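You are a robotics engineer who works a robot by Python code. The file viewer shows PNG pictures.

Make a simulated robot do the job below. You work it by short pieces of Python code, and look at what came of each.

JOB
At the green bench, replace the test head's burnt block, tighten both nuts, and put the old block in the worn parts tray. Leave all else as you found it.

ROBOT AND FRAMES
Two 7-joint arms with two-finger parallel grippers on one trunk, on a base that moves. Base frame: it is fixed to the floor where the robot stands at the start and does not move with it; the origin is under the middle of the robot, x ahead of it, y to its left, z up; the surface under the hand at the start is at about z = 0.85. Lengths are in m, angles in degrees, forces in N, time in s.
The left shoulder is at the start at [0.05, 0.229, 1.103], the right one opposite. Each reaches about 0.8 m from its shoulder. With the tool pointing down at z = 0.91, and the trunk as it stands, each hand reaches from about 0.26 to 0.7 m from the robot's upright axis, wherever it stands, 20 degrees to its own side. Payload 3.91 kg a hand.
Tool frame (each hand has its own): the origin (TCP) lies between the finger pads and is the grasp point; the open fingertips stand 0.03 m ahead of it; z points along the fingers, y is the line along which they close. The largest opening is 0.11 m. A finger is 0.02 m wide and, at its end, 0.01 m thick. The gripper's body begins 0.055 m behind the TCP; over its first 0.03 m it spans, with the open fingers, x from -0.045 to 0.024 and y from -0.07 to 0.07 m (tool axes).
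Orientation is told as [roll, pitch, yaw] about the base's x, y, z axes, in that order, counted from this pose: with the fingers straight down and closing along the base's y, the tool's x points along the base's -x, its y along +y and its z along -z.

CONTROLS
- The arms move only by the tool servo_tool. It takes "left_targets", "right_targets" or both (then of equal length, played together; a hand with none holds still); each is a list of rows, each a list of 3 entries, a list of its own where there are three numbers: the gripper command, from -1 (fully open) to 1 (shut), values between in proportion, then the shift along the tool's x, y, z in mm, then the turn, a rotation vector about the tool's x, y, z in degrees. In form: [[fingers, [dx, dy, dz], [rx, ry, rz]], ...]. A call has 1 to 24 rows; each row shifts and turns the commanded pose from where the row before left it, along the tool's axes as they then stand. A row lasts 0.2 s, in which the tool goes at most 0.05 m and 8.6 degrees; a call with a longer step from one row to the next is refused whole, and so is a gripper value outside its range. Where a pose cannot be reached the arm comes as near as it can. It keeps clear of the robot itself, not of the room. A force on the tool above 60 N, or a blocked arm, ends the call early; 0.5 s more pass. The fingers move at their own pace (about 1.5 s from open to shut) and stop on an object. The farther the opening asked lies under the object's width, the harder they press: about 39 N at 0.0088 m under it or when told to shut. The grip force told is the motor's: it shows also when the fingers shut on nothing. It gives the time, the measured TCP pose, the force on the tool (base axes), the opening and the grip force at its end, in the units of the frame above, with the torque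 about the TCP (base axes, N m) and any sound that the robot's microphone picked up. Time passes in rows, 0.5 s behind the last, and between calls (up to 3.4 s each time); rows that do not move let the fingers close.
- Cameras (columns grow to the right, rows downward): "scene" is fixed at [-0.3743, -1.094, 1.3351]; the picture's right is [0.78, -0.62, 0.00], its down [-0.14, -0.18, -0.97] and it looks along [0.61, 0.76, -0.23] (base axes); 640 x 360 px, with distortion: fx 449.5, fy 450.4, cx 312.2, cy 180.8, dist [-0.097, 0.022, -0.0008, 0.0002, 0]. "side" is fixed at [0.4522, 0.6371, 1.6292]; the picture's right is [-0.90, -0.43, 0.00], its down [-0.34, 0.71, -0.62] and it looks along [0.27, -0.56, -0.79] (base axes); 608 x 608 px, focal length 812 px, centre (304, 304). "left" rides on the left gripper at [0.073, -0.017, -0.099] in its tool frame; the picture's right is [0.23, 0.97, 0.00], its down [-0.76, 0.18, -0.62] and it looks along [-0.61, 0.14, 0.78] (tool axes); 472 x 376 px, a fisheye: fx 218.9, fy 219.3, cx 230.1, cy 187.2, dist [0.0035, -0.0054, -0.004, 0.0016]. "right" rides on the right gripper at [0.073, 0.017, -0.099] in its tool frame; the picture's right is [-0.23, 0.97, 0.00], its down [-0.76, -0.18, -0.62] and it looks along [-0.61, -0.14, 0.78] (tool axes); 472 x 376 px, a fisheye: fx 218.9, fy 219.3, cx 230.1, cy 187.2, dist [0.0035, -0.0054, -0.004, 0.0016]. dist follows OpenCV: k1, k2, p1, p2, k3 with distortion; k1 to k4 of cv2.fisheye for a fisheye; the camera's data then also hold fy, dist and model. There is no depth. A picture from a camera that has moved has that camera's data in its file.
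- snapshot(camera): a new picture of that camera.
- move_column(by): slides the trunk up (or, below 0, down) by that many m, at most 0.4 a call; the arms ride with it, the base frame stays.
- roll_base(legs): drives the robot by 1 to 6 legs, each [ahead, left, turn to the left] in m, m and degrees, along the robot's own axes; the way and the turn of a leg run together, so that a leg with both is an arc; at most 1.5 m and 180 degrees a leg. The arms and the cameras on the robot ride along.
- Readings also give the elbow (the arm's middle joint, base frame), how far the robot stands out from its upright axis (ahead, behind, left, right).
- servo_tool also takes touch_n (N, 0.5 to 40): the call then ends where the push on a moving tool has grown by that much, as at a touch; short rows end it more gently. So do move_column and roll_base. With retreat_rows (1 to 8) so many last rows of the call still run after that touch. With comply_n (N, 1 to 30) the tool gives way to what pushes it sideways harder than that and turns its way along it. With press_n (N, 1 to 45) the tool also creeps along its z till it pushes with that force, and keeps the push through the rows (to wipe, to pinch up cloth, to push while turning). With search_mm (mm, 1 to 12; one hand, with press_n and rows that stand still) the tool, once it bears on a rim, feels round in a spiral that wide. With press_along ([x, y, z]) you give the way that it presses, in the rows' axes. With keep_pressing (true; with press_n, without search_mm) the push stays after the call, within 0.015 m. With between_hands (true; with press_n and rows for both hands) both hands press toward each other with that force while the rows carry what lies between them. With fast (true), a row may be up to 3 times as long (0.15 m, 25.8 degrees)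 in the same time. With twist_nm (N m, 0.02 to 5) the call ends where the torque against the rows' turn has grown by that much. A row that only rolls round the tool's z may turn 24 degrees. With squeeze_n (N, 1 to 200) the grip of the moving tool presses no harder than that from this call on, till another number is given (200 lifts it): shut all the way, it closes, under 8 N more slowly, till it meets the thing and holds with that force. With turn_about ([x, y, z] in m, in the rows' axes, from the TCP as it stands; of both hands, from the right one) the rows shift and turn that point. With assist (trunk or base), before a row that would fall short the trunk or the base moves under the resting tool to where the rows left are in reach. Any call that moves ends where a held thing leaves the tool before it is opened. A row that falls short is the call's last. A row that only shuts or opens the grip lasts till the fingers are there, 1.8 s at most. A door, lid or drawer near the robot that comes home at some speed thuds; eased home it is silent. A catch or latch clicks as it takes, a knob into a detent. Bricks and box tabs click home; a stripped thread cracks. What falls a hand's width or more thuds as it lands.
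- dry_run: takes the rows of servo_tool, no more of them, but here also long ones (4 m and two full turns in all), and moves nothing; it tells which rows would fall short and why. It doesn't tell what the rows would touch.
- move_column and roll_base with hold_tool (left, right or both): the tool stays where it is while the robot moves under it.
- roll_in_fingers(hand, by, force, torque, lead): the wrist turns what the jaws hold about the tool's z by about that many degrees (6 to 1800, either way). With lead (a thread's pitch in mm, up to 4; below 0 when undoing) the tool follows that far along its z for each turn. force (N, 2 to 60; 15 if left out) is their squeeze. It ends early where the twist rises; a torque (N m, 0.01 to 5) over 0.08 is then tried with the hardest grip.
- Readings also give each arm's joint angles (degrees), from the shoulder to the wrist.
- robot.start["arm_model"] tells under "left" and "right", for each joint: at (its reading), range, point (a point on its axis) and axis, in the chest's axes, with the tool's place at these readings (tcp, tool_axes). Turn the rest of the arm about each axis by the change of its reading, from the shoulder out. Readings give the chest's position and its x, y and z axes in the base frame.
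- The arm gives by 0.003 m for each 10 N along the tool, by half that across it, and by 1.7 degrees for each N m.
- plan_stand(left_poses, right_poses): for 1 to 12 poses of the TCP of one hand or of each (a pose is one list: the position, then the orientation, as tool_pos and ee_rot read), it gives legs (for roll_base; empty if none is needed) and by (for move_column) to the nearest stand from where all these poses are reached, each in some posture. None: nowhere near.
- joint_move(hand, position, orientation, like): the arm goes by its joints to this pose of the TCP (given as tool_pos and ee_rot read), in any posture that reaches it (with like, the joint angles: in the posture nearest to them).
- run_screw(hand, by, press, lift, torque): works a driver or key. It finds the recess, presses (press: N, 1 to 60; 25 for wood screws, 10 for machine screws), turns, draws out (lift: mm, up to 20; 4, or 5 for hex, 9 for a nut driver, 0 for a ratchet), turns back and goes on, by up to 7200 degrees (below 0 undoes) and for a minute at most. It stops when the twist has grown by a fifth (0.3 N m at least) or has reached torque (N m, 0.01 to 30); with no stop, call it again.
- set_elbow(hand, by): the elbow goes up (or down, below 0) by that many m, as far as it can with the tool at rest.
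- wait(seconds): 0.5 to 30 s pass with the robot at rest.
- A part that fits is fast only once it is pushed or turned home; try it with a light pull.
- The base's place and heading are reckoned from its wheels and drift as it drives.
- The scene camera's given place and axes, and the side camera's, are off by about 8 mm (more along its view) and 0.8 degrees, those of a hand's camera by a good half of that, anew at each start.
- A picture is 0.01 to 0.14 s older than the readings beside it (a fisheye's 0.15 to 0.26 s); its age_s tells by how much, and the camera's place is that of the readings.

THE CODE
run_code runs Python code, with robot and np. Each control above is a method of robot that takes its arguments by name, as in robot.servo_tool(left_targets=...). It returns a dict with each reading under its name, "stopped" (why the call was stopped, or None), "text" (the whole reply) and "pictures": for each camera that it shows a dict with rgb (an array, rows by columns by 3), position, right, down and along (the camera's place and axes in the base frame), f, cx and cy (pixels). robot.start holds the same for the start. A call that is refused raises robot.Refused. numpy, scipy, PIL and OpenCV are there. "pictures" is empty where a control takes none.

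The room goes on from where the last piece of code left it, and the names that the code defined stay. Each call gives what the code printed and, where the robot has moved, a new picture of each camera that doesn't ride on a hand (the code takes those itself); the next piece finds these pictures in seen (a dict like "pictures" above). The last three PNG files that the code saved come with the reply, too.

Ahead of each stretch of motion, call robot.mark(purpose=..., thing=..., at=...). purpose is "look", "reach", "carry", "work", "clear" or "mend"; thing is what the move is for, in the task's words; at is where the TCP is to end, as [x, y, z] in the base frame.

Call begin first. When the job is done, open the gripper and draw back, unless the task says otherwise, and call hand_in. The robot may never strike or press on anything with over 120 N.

Request:
begin()

```text
The code runs in /workdir/runs/start0.
time: 0.0
left_tool_pos: [0.3669, 0.4156, 1.1247]
left_ee_rot: [0.0, 0.1, 0.0]
left_ft_force: [-0.5, 0.2, 0.0]
left_ft_torque: [0.01, 0.02, -0.04]
left_width: 0.1101
left_grasp_force: 0.0
left_joint angles: [-4.9, 119.8, 20.9, 99.5, 122.2, -98.3, 18.8]
left_elbow: [0.0811, 0.4922, 1.2615]
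right_tool_pos: [0.4164, 0.0039, 1.1232]
right_ee_rot: [0.1, 0.0, -0.1]
right_ft_force: [0.1, 0.2, 0.5]
right_ft_torque: [-0.01, -0.01, 0.02]
right_width: 0.1099
right_grasp_force: 0.0
right_joint angles: [105.5, 9.5, -70.5, 83.2, -76.2, 113.1, -100.8]
right_elbow: [0.3455, -0.2623, 1.1881]
trunk travel left (down, up): [-0.323, 0.18]
robot x, y, heading: [-0.0014, -0.0002, 0.1]
stands out: [0.461, 0.295, 0.564, 0.327]
chest position: [0.0007, 0.0002, 1.1017]
chest axes: [[1.0, 0.0, 0.0], [0.0, 1.0, 0.0], [0.0, 0.0, 1.0]]
at 0 s; pictures: scene, side
```

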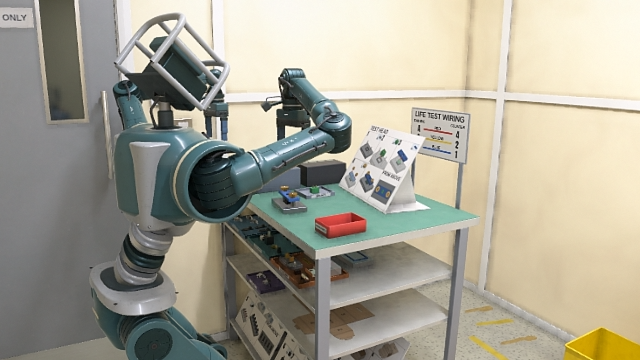

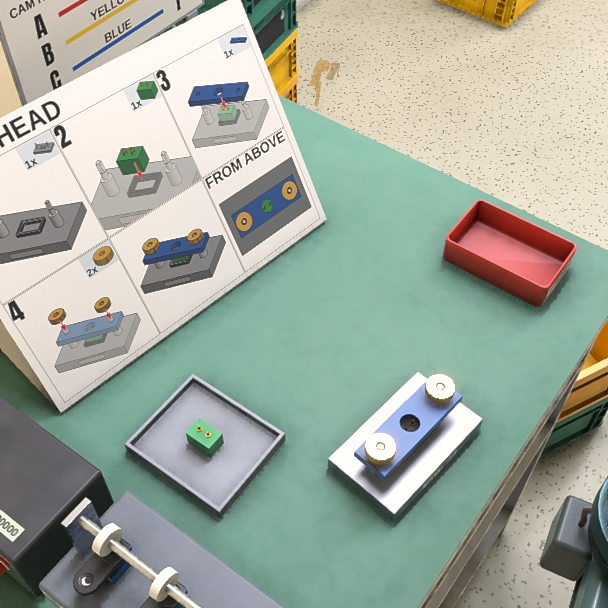

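```python
from PIL import Image
import cv2
print(robot.start.keys())
print(robot.start['arm_model'])
P={}
for c in ['scene','side','left','right']:
    r=robot.snapshot(camera=c)
    P[c]=r['pictures'][c]
    print(c,{k:v for k,v in P[c].items() if k!='rgb'})
def save(img,name,s=1,box=None):
    im=Image.fromarray(np.asarray(img).astype(np.uint8))
    if box: im=im.crop(box)
    im=im.resize((int(im.width*s),int(im.height*s)),Image.LANCZOS)
    im.save(name)
save(P['side']['rgb'],'a.png',3,(0,0,340,420))
save(P['left']['rgb'],'b.png',2)
save(P['right']['rgb'],'c.png',2)
```

```text
dict_keys(['stopped', 'text', 'time', 'left_tool_pos', 'left_ee_rot', 'left_ft_force', 'left_ft_torque', 'left_width', 'left_grasp_force', 'left_joint angles', 'left_elbow', 'right_tool_pos', 'right_ee_rot', 'right_ft_force', 'right_ft_torque', 'right_width', 'right_grasp_force', 'right_joint angles', 'right_elbow', 'trunk travel left (down, up)', 'robot x, y, heading', 'stands out', 'chest position', 'chest axes', 'pictures', 'arm_model'])
{'left': {'at': [-4.85, 119.84, 20.9, 99.49, 122.18, -98.3, 18.78], 'range': [[-66.0, 170.0], [-23.0, 147.0], [-147.0, 147.0], [2.0, 144.0], [-164.0, 164.0], [-115.0, 115.0], [-172.0, 172.0]], 'point': [[0.05, 0.1646, 0.0], [0.05, 0.229, 0.0], [0.0539, 0.3097, 0.0461], [0.0822, 0.4943, 0.1583], [0.1761, 0.4803, 0.1827], [0.3673, 0.4154, 0.2121], [0.3673, 0.4154, 0.1571]], 'axis': [[0.0, -1.0, 0.0], [0.9964, 0.0, -0.0846], [-0.0421, -0.8674, -0.4958], [0.2869, 0.4648, -0.8376], [-0.937, 0.3181, -0.1444], [-0.3215, -0.9469, 0.0002], [-0.0001, 0.0002, 1.0]], 'slides': [False, False, False, False, False, False, False], 'tcp': [0.3673, 0.4154, 0.0221], 'tool_axes': [[-1.0, -0.0003, -0.0001], [-0.0003, 1.0, -0.0002], [0.0001, -0.0002, -1.0]]}, 'right': {'at': [105.47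, 9.5, -70.45, 83.22, -76.23, 113.1, -100.78], 'range': [[-66.0, 170.0], [-23.0, 147.0], [-147.0, 147.0], [2.0, 144.0], [-164.0, 164.0], [-115.0, 115.0], [-172.0, 172.0]], 'point': [[0.05, -0.1646, 0.0], [0.05, -0.229, 0.0], [0.1384, -0.2444, 0.0245], [0.3459, -0.2616, 0.0888], [0.3812, -0.1803, 0.1309], [0.4164, 0.004, 0.2109], [0.4164, 0.004, 0.1559]], 'axis': [[0.0, -1.0, 0.0], [0.2667, 0.0, -0.9638], [0.9506, -0.1651, 0.263], [-0.3045, -0.33, 0.8935], [0.1725, 0.9034, 0.3925], [-0.9823, 0.1873, 0.0007], [-0.0006, 0.0002, -1.0]], 'slides': [False, False, False, False, False, False, False], 'tcp': [0.4163, 0.004, 0.0209], 'tool_axes': [[-1.0, 0.0003, 0.0006], [0.0003, 1.0, 0.0002], [-0.0006, 0.0002, -1.0]]}}
scene {'position': array([-0.3743, -1.094 ,  1.3351]), 'right': array([ 0.7826, -0.6226,  0.    ]), 'down': array([-0.1441, -0.1811, -0.9729]), 'along': array([ 0.6057,  0.7613, -0.2314]), 'f': 449.5, 'cx': 312.2, 'cy': 180.8, 'fy': 450.4, 'dist': array([-0.097 ,  0.022 , -0.0008,  0.0002,  0.    ]), 'model': 'radial', 'age_s': 0.031}
side {'position': array([0.4522, 0.6371, 1.6292]), 'right': array([-0.9004, -0.435 ,  0.    ]), 'down': array([-0.3424,  0.7089, -0.6166]), 'along': array([ 0.2682, -0.5553, -0.7872]), 'f': 812.0, 'cx': 304.0, 'cy': 304.0, 'age_s': 0.023}
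left {'position': array([0.2942, 0.3979, 1.2243]), 'right': array([-2.292e-01,  9.734e-01,  2.000e-04]), 'down': array([0.762 , 0.1792, 0.6223]), 'along': array([ 0.6057,  0.1427, -0.7829]), 'f': 218.9, 'cx': 230.1, 'cy': 187.2, 'fy': 219.3, 'dist': array([ 0.0035, -0.0054, -0.004 ,  0.0016]), 'model': 'fisheye', 'age_s': 0.209}
right {'position': array([0.3435, 0.0211, 1.2233]), 'right': array([ 2.287e-01,  9.735e-01, -3.000e-04]), 'down': array([ 0.7613, -0.1787,  0.6234]), 'along': array([ 0.6067, -0.1428, -0.782 ]), 'f': 218.9, 'cx': 230.1, 'cy': 187.2, 'fy': 219.3, 'dist': array([ 0.0035, -0.0054, -0.004 ,  0.0016]), 'model': 'fisheye', 'age_s': 0.236}
at 0 s; pictures: a.png, b.png, c.png
```

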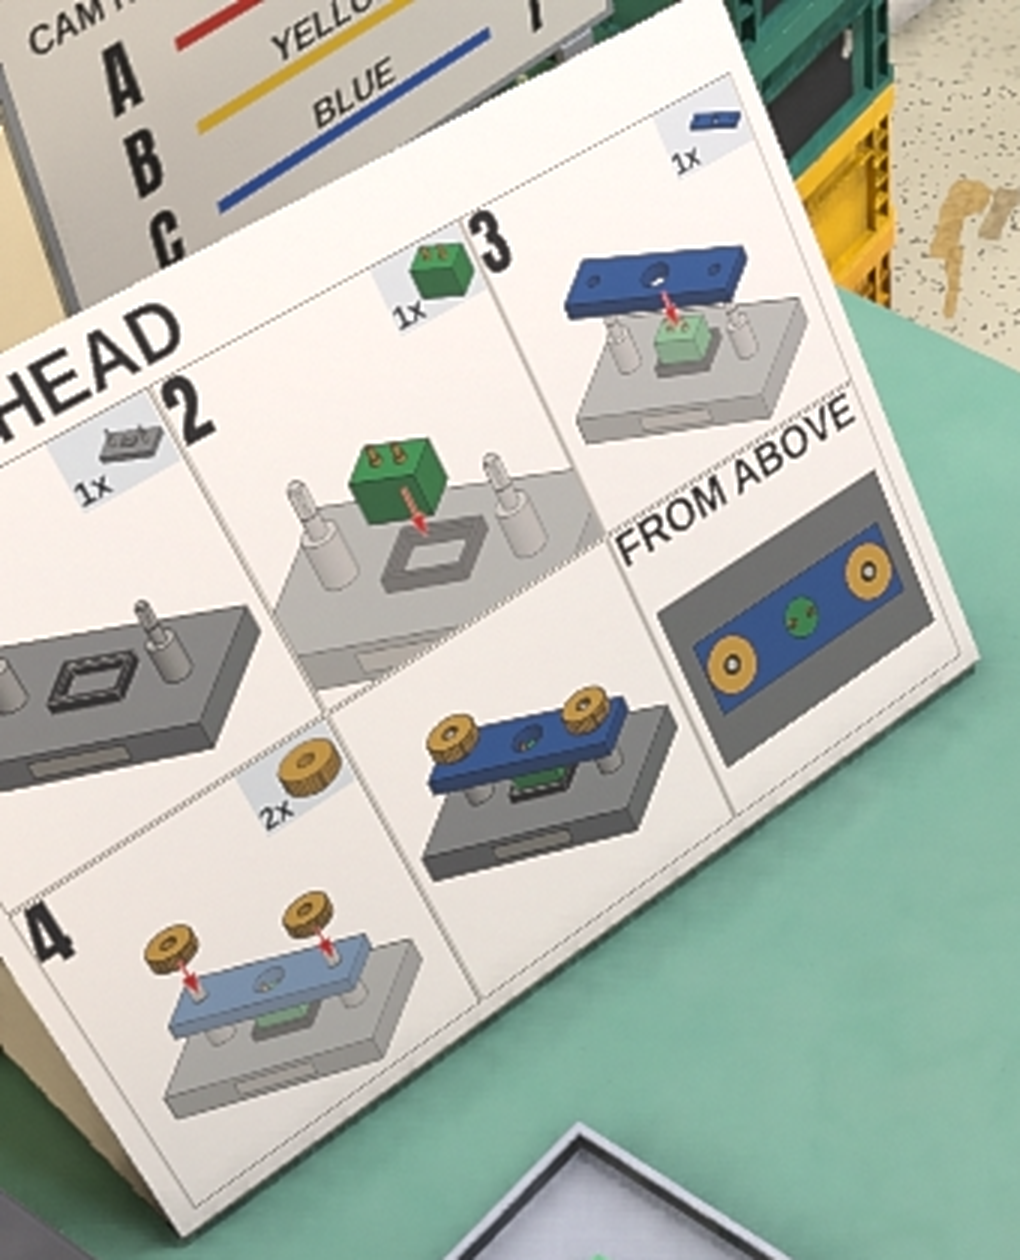

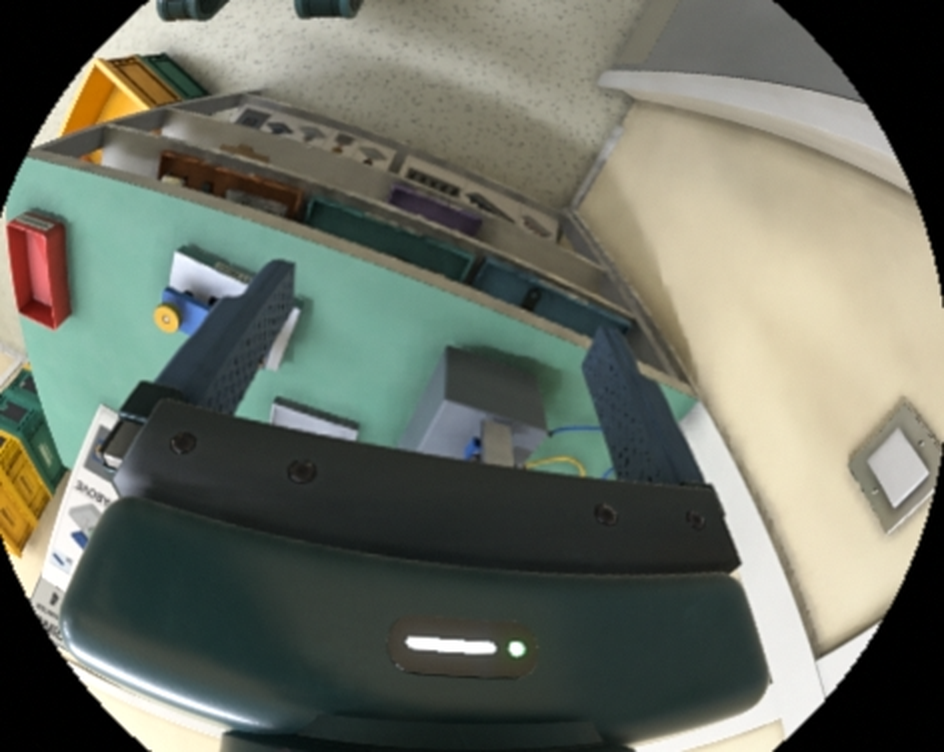

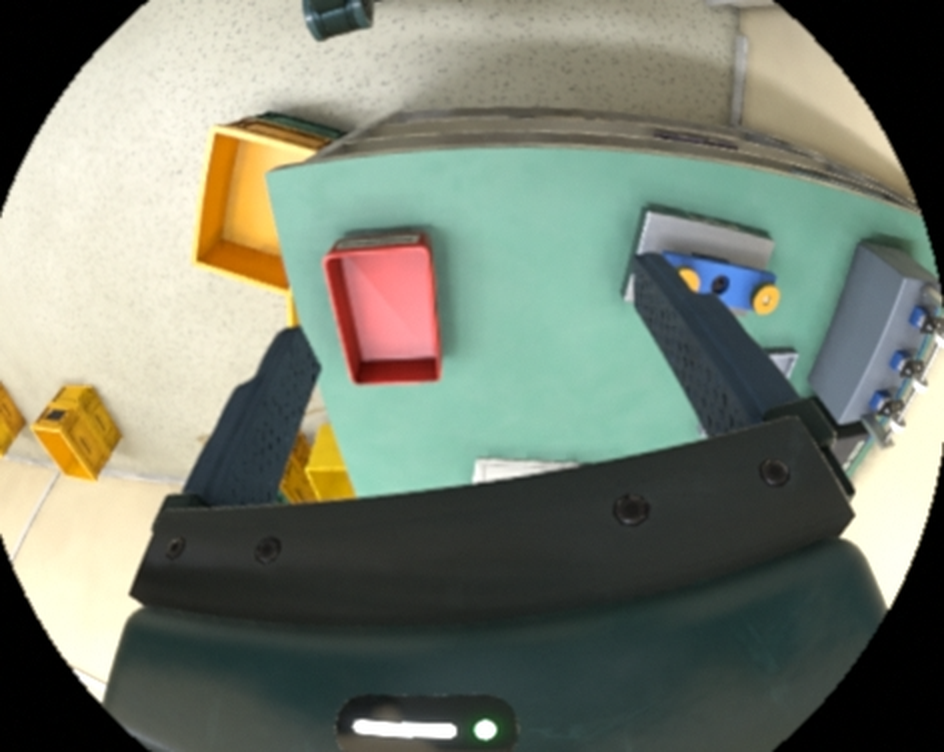

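```python
def avg(c,n=6):
    ims=[robot.snapshot(camera=c)['pictures'][c] for i in range(n)]
    p=dict(ims[-1]); p['rgb']=np.mean([i['rgb'].astype(float) for i in ims],0).round().astype(np.uint8)
    return p
for c in P: P[c]=avg(c)
save(P['side']['rgb'],'a.png',6,(315,355,495,530))
save(P['side']['rgb'],'b.png',6,(115,360,295,530))
save(P['scene']['rgb'],'c.png',5,(240,100,490,270))
```

```text
at 0 s; pictures: a.png, b.png, c.png
```

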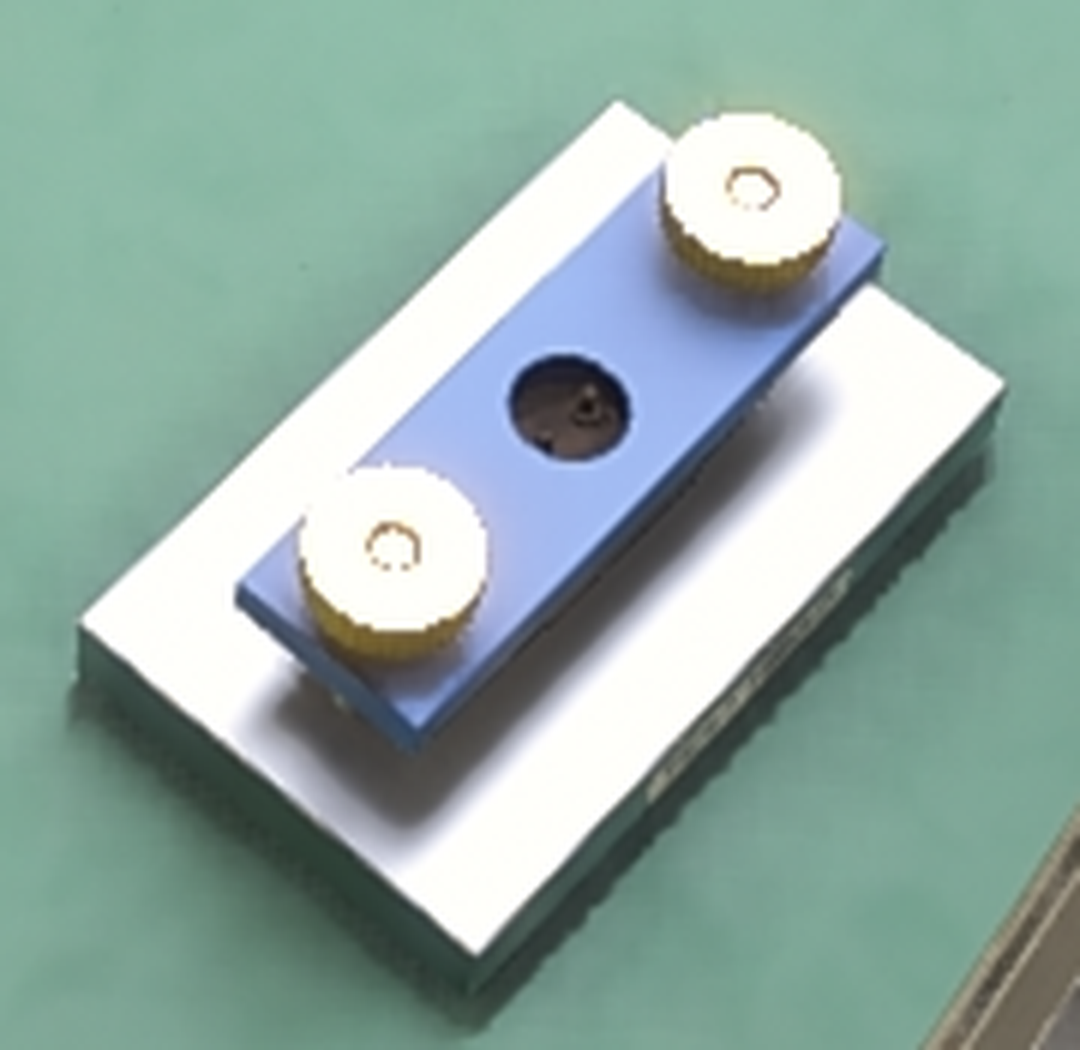

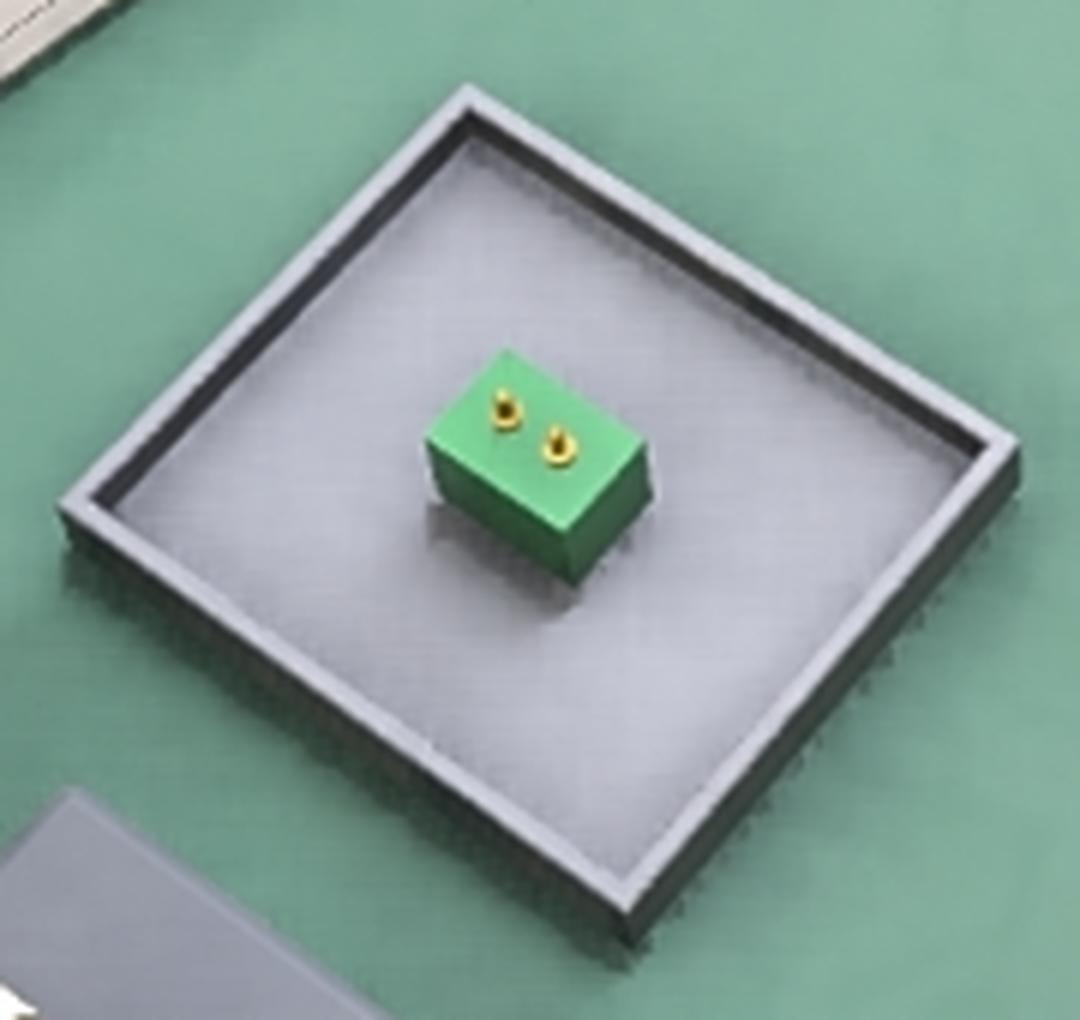

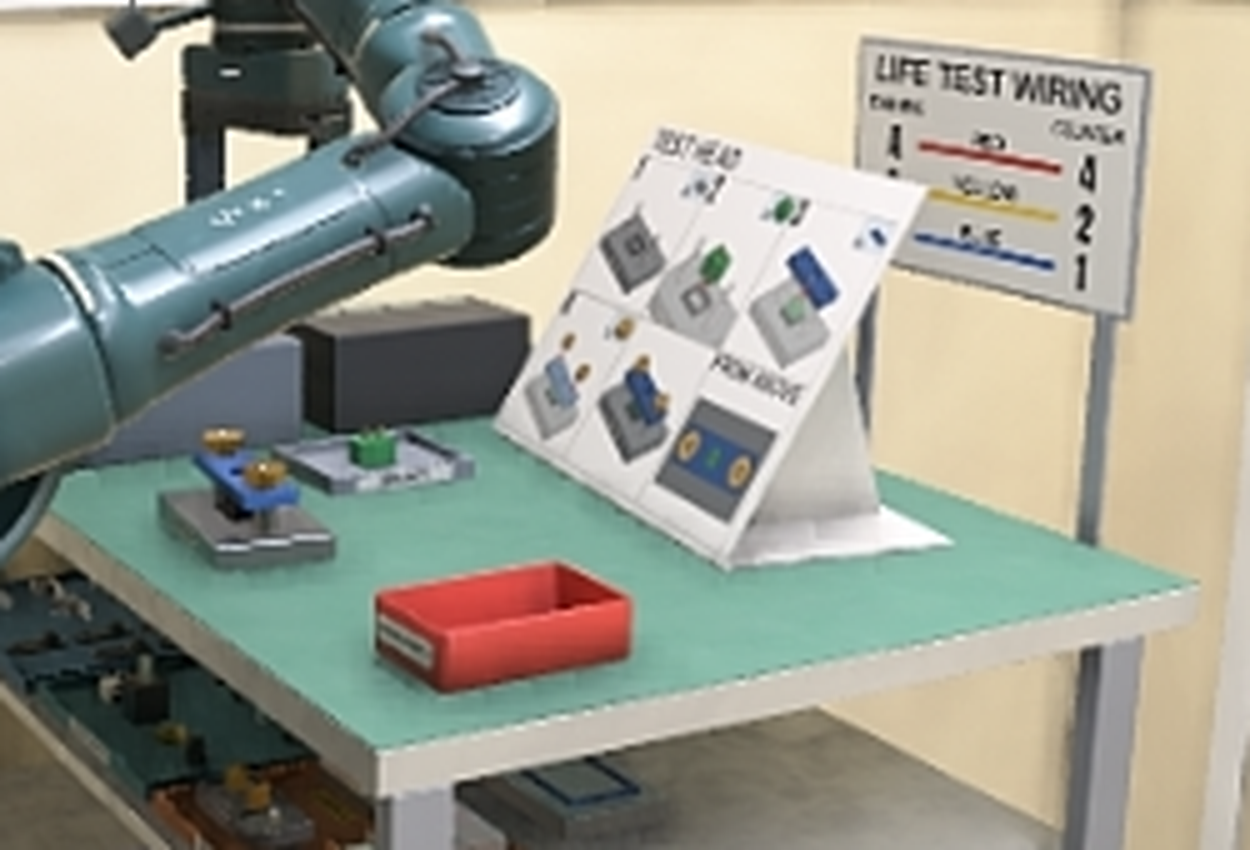

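```python
save(P['right']['rgb'],'a.png',9,(300,90,420,200))
save(P['left']['rgb'],'b.png',9,(70,110,190,225))
save(P['scene']['rgb'],'c.png',12,(265,175,375,245))
```

```text
at 0 s; pictures: a.png, b.png, c.png
```

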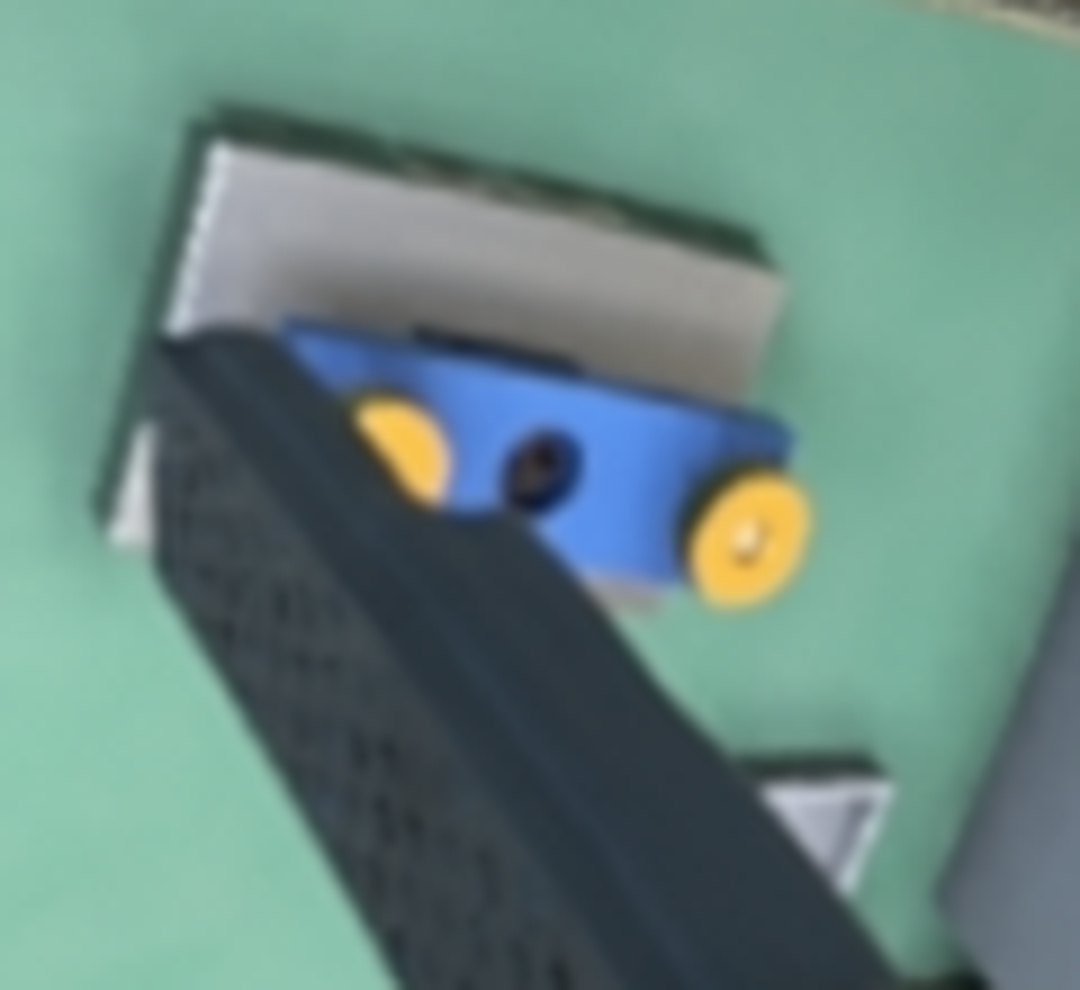

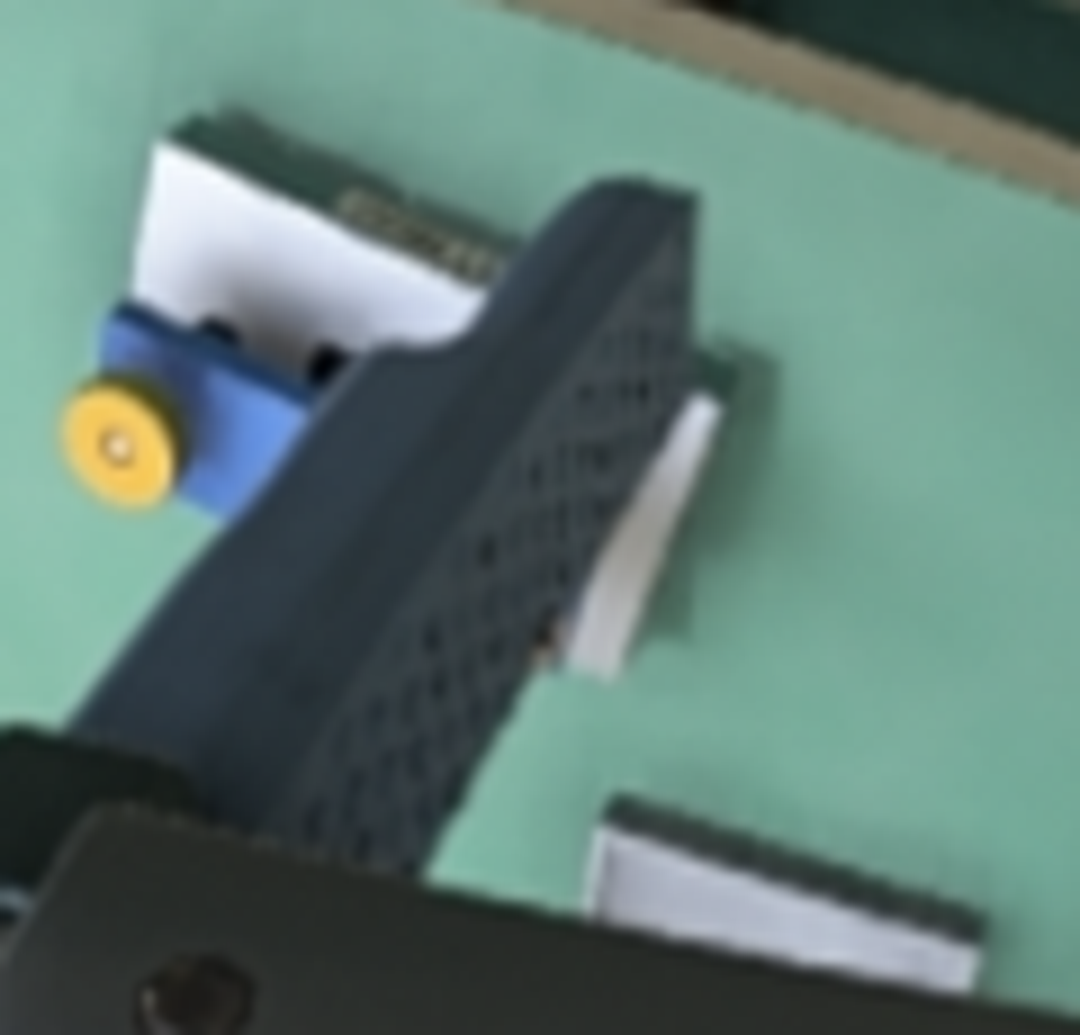

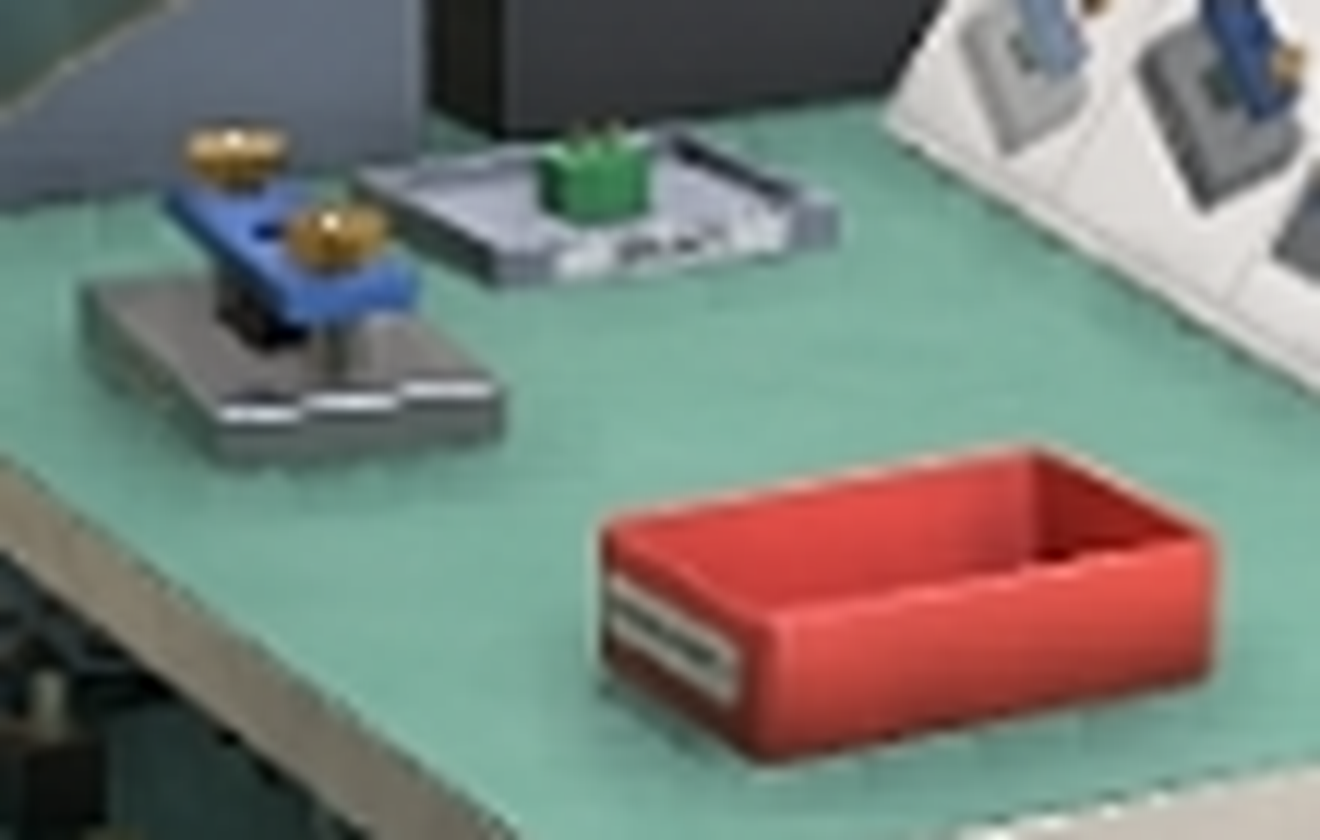

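```python
from scipy.spatial.transform import Rotation as Rot
from scipy.optimize import least_squares
np.set_printoptions(precision=4,suppress=True,linewidth=150)
def camR(p):
    M=np.array([p['right'],p['down'],p['along']]).T
    U,S,V=np.linalg.svd(M); return U@V
def proj_c(p,Xc):
    Xc=np.atleast_2d(Xc); fx=p['f']; fy=p.get('fy',fx)
    m=p.get('model')
    if m=='fisheye':
        r=np.hypot(Xc[:,0],Xc[:,1]); th=np.arctan2(r,Xc[:,2]); k=p['dist']
        td=th*(1+k[0]*th**2+k[1]*th**4+k[2]*th**6+k[3]*th**8)
        x=Xc[:,0]/np.maximum(r,1e-12)*td; y=Xc[:,1]/np.maximum(r,1e-12)*td
    else:
        x=Xc[:,0]/Xc[:,2]; y=Xc[:,1]/Xc[:,2]
        if m=='radial':
            k1,k2,p1,p2,k3=p['dist']; r2=x*x+y*y; g=1+k1*r2+k2*r2**2+k3*r2**3
            x,y=x*g+2*p1*x*y+p2*(r2+2*x*x), y*g+p1*(r2+2*y*y)+2*p2*x*y
    return np.stack([fx*x+p['cx'],fy*y+p['cy']],1)
def proj(p,X):
    return proj_c(p,(np.atleast_2d(X)-p['position'])@camR(p))
def ray(p,uv):
    fx=p['f']; fy=p.get('fy',fx); x=(uv[0]-p['cx'])/fx; y=(uv[1]-p['cy'])/fy
    m=p.get('model')
    if m=='fisheye':
        td=np.hypot(x,y); th=td; k=p['dist']
        for i in range(20): th=td/(1+k[0]*th**2+k[1]*th**4+k[2]*th**6+k[3]*th**8)
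        d=np.array([x/td*np.sin(th),y/td*np.sin(th),np.cos(th)])
    else:
        if m=='radial':
            x,y=cv2.undistortPoints(np.array([[[x,y]]]),np.eye(3),np.array(p['dist']))[0,0]
        d=np.array([x,y,1.]); d/=np.linalg.norm(d)
    return camR(p)@d
def onz(p,uv,z):
    d=ray(p,uv); return p['position']+d*(z-p['position'][2])/d[2]
def tri(obs):
    A=np.zeros((3,3));b=np.zeros(3)
    for p,uv in obs:
        d=ray(p,uv);M=np.eye(3)-np.outer(d,d);A+=M;b+=M@p['position']
    X=np.linalg.solve(A,b)
    return X,[np.round(proj(p,X)[0]-uv,1) for p,uv in obs]
def cr(box,s): return lambda u,v: np.array([box[0]+u/s-0.5,box[1]+v/s-0.5])
sA=cr((315,355),6); sB=cr((115,360),6); rA=cr((300,90),9); lA=cr((70,110),9); cA=cr((265,175),12)
O0={
 'nutL':{'side':sA(393,547),'right':rA(750,538),'scene':cA(236,143)},
 'nutR':{'side':sA(753,188),'left':lA(118,445),'scene':cA(337,222)},
 'hole':{'side':sA(570,407),'right':rA(543,472)},
 'baseNR':{'side':sA(1005,382),'right':rA(215,143),'left':lA(160,140),'scene':cA(218,417)},
 'baseNL':{'side':sA(478,958),'right':rA(787,278),'left':lA(724,403),'scene':cA(85,285)},
 'baseFL':{'side':sA(80,622),'left':lA(615,678)},
 'baseFR':{'side':sA(618,100),'right':rA(110,543),'scene':cA(503,387)},
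 'barNR':{'side':sA(885,243),'right':rA(283,328),'left':lA(112,318),'scene':cA(290,295)},
 'barNL':{'side':sA(415,728),'right':rA(797,432),'scene':cA(168,192)},
 'trayNL':{'side':sB(628,912),'right':rA(893,780),'left':lA(982,948),'scene':cA(350,172)},
 'trayNR':{'side':sB(1020,440),'left':lA(598,825),'scene':cA(497,255)},
}
for k,o in O0.items():
    print(k,*tri([(P[c],uv) for c,uv in o.items()]))
```

```text
nutL [0.5568 0.2589 0.921 ] [array([-4.2, -6.1]), array([-0.5,  0.6]), array([-2.2,  0.7])]
nutR [0.5285 0.1656 0.9187] [array([-4.4, -6.8]), array([-0.1,  0.1]), array([-2.2,  1. ])]
hole [0.5389 0.2154 0.905 ] [array([-2.1, -2.6]), array([ 0.4, -1.8])]
baseNR [0.4783 0.155  0.8719] [array([-4.4, -5.7]), array([-0. ,  0.5]), array([ 0.1, -0.7]), array([-1.9,  0.6])]
baseNL [0.5223 0.2958 0.8736] [array([-3.9, -7.9]), array([-0.9,  0.5]), array([1. , 0.2]), array([-2.4,  0.5])]
baseFL [0.6003 0.2719 0.8763] [array([ 1. , -3.8]), array([ 1.8, -0.4])]
baseFR [0.5625 0.128  0.8713] [array([-4.4, -5.8]), array([-0.5, -0.5]), array([-2. ,  0.7])]
barNR [0.5055 0.1568 0.9026] [array([-4.9, -6. ]), array([0.5, 0.8]), array([-0.4, -0.9]), array([-2. ,  0.9])]
barNL [0.5435 0.2795 0.9042] [array([-4.7, -5.8]), array([-1.1,  0.7]), array([-2.4,  0.4])]
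trayNL [0.6788 0.3667 0.8703] [array([-2. , -7.9]), array([-1.3,  0.3]), array([1.4, 0.8]), array([-2.1,  0.7])]
trayNR [0.6619 0.2582 0.8664] [array([-3. , -7.1]), array([ 0.6, -0.2]), array([-1.6,  0.8])]
at 0 s; pictures: none, as the robot has not moved
```

```python
CAMS=['scene','side','left','right']
OBS=[]  # (name, cam, pic, uv, sigma)
for k,o in O0.items():
    for c,uv in o.items(): OBS.append((k,c,P[c],uv,0.5))
def corr(p,d):
    q=dict(p); R=camR(p); q['position']=p['position']+R@d[:3]; R2=R@Rot.from_rotvec(d[3:]).as_matrix()
    q['right'],q['down'],q['along']=R2.T; return q
D={c:np.zeros(6) for c in CAMS}
def bundle(extra=None,verbose=True):
    global D,X
    names=sorted(set(o[0] for o in OBS))
    X0=[tri([(corr(o[2],D[o[1]]),o[3]) for o in OBS if o[0]==n])[0] for n in names]
    x0=np.concatenate([np.concatenate([D[c] for c in CAMS]),np.ravel(X0)])
    def f(x):
        d={c:x[6*i:6*i+6] for i,c in enumerate(CAMS)}; XX=dict(zip(names,x[24:].reshape(-1,3)))
        r=[];cache={}
        for n,c,p,uv,s in OBS:
            if id(p) not in cache: cache[id(p)]=corr(p,d[c])
            r+=list((proj(cache[id(p)],XX[n])[0]-uv)/s)
        for c in CAMS:
            k=1 if c in('scene','side') else 0.55
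            r+=list(d[c][:3]/(np.array([.005,.005,.008])*k))+list(d[c][3:]/(np.radians(0.5)*k))
        if extra: r+=extra(XX)
        return np.array(r)
    s=least_squares(f,x0,x_scale=1e-3)
    D={c:s.x[6*i:6*i+6] for i,c in enumerate(CAMS)}; X=dict(zip(names,s.x[24:].reshape(-1,3)))
    cov=np.linalg.inv(s.jac.T@s.jac); sd=np.sqrt(np.diag(cov))[24:].reshape(-1,3)
    if verbose:
        for c in CAMS: print(c,D[c][:3]*1000,np.degrees(D[c][3:]))
        for n,e in zip(names,sd): print(n,X[n],np.round(e*1000,1))
        rr=s.fun[:2*len(OBS)].reshape(-1,2)
        print('rms',np.sqrt((rr**2).mean()),[(o[0],o[1],np.round(q*o[4],1)) for o,q in zip(OBS,rr) if np.abs(q).max()>2])
def ex(X):
    r=[]
    for g in [['nutL','nutR'],['baseNR','baseNL','baseFL','baseFR'],['barNR','barNL','hole'],['trayNL','trayNR']]:
        z=np.array([X[n][2] for n in g]); r+=list((z-z.mean())/0.0003)
    return r
bundle(ex)
S=corr(P['side'],D['side']); C=corr(P['scene'],D['scene'])
print('nut dist',np.linalg.norm(X['nutL']-X['nutR']), np.degrees(np.arctan2(*(X['nutL']-X['nutR'])[[1,0]])))
zb=X['hole'][2]
print('bar',[onz(S,sA(*u),zb) for u in [(885,243),(415,728),(237,587)]])
zn=X['nutL'][2]
print('nut dia',np.linalg.norm(onz(S,sA(298,547),zn)-onz(S,sA(489,547),zn)),np.linalg.norm(onz(S,sA(664,188),zn)-onz(S,sA(843,188),zn)))
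print('stud dia',np.linalg.norm(onz(S,sA(367,547),zn)-onz(S,sA(419,547),zn)))
print('hole dia',np.linalg.norm(onz(S,sA(508,407),zb)-onz(S,sA(632,407),zb)))
print('blk',tri([(S,sB(535,437)),(C,cA(595,155))]))
for z in [0.875,0.88,0.885]:
    q=[onz(S,sB(*u),z) for u in [(506,347),(645,439),(565,531),(425,437)]]
    print(z,np.mean(q,0),[np.linalg.norm(q[i]-q[i-1]).round(4) for i in range(4)],[np.degrees(np.arctan2(*(q[i]-q[i-1])[[1,0]])).round(1) for i in range(4)])
save(P['side']['rgb'],'a.png',6,(430,185,590,320))
save(P['right']['rgb'],'b.png',9,(145,100,245,205))
```

```text
scene [-0.182  -0.3318  0.0346] [-0.1246 -0.186  -0.2221]
side [-0.3855 -1.5284  5.4366] [ 0.4784 -0.1413 -0.0531]
left [ 1.2539  0.2455 -6.949 ] [ 0.0692  0.0417 -0.0938]
right [ 0.0149 -0.273   6.4946] [ 0.0534 -0.2751  0.0932]
barNL [0.5437 0.2745 0.9034] [3.1 2.4 4. ]
barNR [0.5055 0.1527 0.9032] [3.  2.4 4. ]
baseFL [0.607  0.2651 0.8718] [3.5 2.4 4.2]
baseFR [0.5626 0.1241 0.8718] [3.3 2.5 4.2]
baseNL [0.5228 0.2922 0.8718] [3.1 2.4 4.2]
baseNR [0.4789 0.1506 0.8718] [2.9 2.4 4.2]
hole [0.5429 0.208  0.9035] [3.1 2.3 4. ]
nutL [0.5572 0.254  0.9193] [3.1 2.4 3.9]
nutR [0.5283 0.1628 0.9192] [3.  2.5 3.9]
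trayNL [0.68   0.3637 0.868 ] [4.  2.7 4.5]
trayNR [0.6617 0.2563 0.868 ] [3.9 2.5 4.5]
rms 0.5001630821409394 []
nut dist 0.09571298114998092 72.42288490509203
bar [array([0.5054, 0.1532, 0.9035]), array([0.5437, 0.2744, 0.9035]), array([0.58  , 0.2636, 0.9035])]
nut dia 0.031087873868284915 0.030710509070400526
stud dia 0.008463716989950652
hole dia 0.021053878698967073
blk (array([0.735 , 0.2983, 0.8799]), [array([-0.2, -0.4]), array([-0.1,  0.1])])
0.875 [0.7363 0.2966 0.875 ] [np.float64(0.0221), np.float64(0.0318), np.float64(0.022), np.float64(0.0318)] [np.float64(-99.2), np.float64(170.2), np.float64(80.8), np.float64(-9.6)]
0.88 [0.7345 0.2988 0.88  ] [np.float64(0.022), np.float64(0.0316), np.float64(0.0219), np.float64(0.0316)] [np.float64(-99.2), np.float64(170.2), np.float64(80.8), np.float64(-9.6)]
0.885 [0.7326 0.301  0.885 ] [np.float64(0.0218), np.float64(0.0314), np.float64(0.0217), np.float64(0.0313)] [np.float64(-99.2), np.float64(170.2), np.float64(80.8), np.float64(-9.6)]
at 0 s; pictures: a.png, b.png
```

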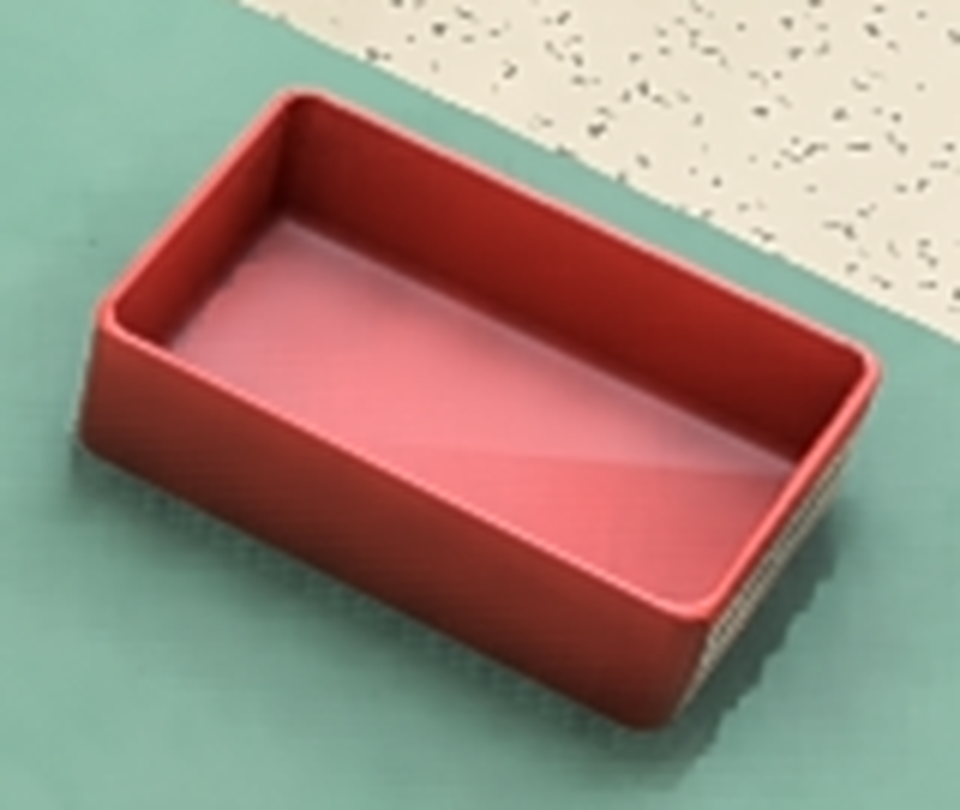

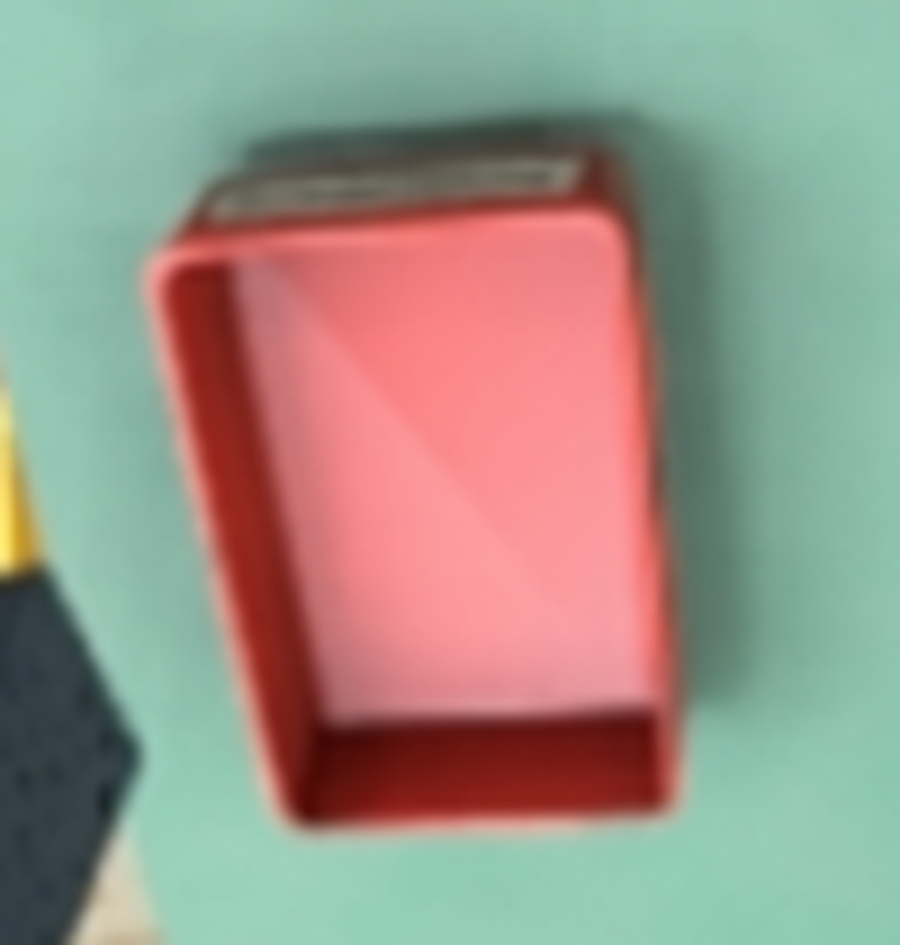

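```python
sC=cr((430,185),6); rC=cr((145,100),9)
O1={'redNL':{'side':sC(708,626),'right':rC(627,203),'scene':cA(597,523)},
'redNR':{'side':sC(889,360),'right':rC(142,250),'scene':cA(772,620)},
'redFR':{'side':sC(295,80),'right':rC(285,836),'scene':cA(1220,532)},
'redFL':{'side':sC(93,318),'right':rC(683,818),'scene':cA(1037,447)},
}
for k,o in O1.items():
    for c,uv in o.items(): OBS.append((k,c,P[c],uv,0.7))
def ex(X):
    r=[]
    for g in [['nutL','nutR'],['baseNR','baseNL','baseFL','baseFR'],['barNR','barNL','hole'],['trayNL','trayNR'],['redNL','redNR','redFR','redFL']]:
        z=np.array([X[n][2] for n in g]); r+=list((z-z.mean())/0.0003)
    return r
bundle(ex)
R0=np.diag([-1.,1,-1])
def toolR(rpy): return Rot.from_euler('xyz',rpy,degrees=True).as_matrix()@R0
def overlay(p,pts,name,s=3,box=None,col=(255,0,0)):
    im=Image.fromarray(p['rgb']); box=box or (0,0,im.width,im.height)
    im=im.crop(box); a=np.array(im.resize((int(im.width*s),int(im.height*s)),Image.LANCZOS))
    if len(pts):
      for uv in proj(p,np.array(pts)):
        cv2.circle(a,(int((uv[0]+.5-box[0])*s),int((uv[1]+.5-box[1])*s)),2,col,-1)
    Image.fromarray(a).save(name)
st=robot.start
for h,n in [('left','a.png'),('right','b.png')]:
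    R=toolR(st[h+'_ee_rot']); t=np.array(st[h+'_tool_pos'])
    pts=[t+R@np.array([x,y,z]) for x in(-.01,0,.01) for y in (-.055,.055) for z in (-0.03,0,.03)]
    q=dict(P[h]); q['rgb']=(255*(q['rgb']/255.)**0.6).astype(np.uint8)
    overlay(q,pts,n,4,(70,110,400,270))
```

```text
scene [-2.2411 -0.6532  2.4096] [-0.218  -0.0743 -0.1562]
side [-0.7243 -0.7403  2.8726] [ 0.4963 -0.2933 -0.2032]
left [ 1.7666  0.25   -6.2889] [ 0.1058  0.111  -0.1486]
right [-1.406   0.3029  7.4164] [ 0.0964 -0.2601  0.0832]
barNL [0.5453 0.2748 0.9008] [2.9 2.3 3.5]
barNR [0.5072 0.1522 0.9006] [2.8 2.3 3.5]
baseFL [0.609  0.2656 0.869 ] [3.2 2.4 3.6]
baseFR [0.5647 0.1236 0.8691] [3.  2.4 3.6]
baseNL [0.5242 0.2926 0.8691] [2.9 2.3 3.6]
baseNR [0.4804 0.15   0.8691] [2.7 2.3 3.6]
hole [0.5448 0.2079 0.9009] [2.9 2.3 3.5]
nutL [0.559  0.2542 0.9168] [2.9 2.3 3.5]
nutR [0.5302 0.1624 0.9167] [2.8 2.4 3.5]
redFL [ 0.6034 -0.0636  0.8898] [3.2 2.8 3.5]
redFR [ 0.5883 -0.1499  0.8898] [3.2 3.1 3.5]
redNL [ 0.4666 -0.038   0.8898] [2.8 2.6 3.5]
redNR [ 0.4522 -0.1255  0.8897] [2.9 2.9 3.5]
trayNL [0.6823 0.3649 0.8649] [3.7 2.6 3.9]
trayNR [0.6642 0.2568 0.8649] [3.5 2.5 3.9]
rms 0.5197760087446405 [('barNR', 'right', array([1. , 0.5]))]
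at 0 s; pictures: a.png, b.png
```

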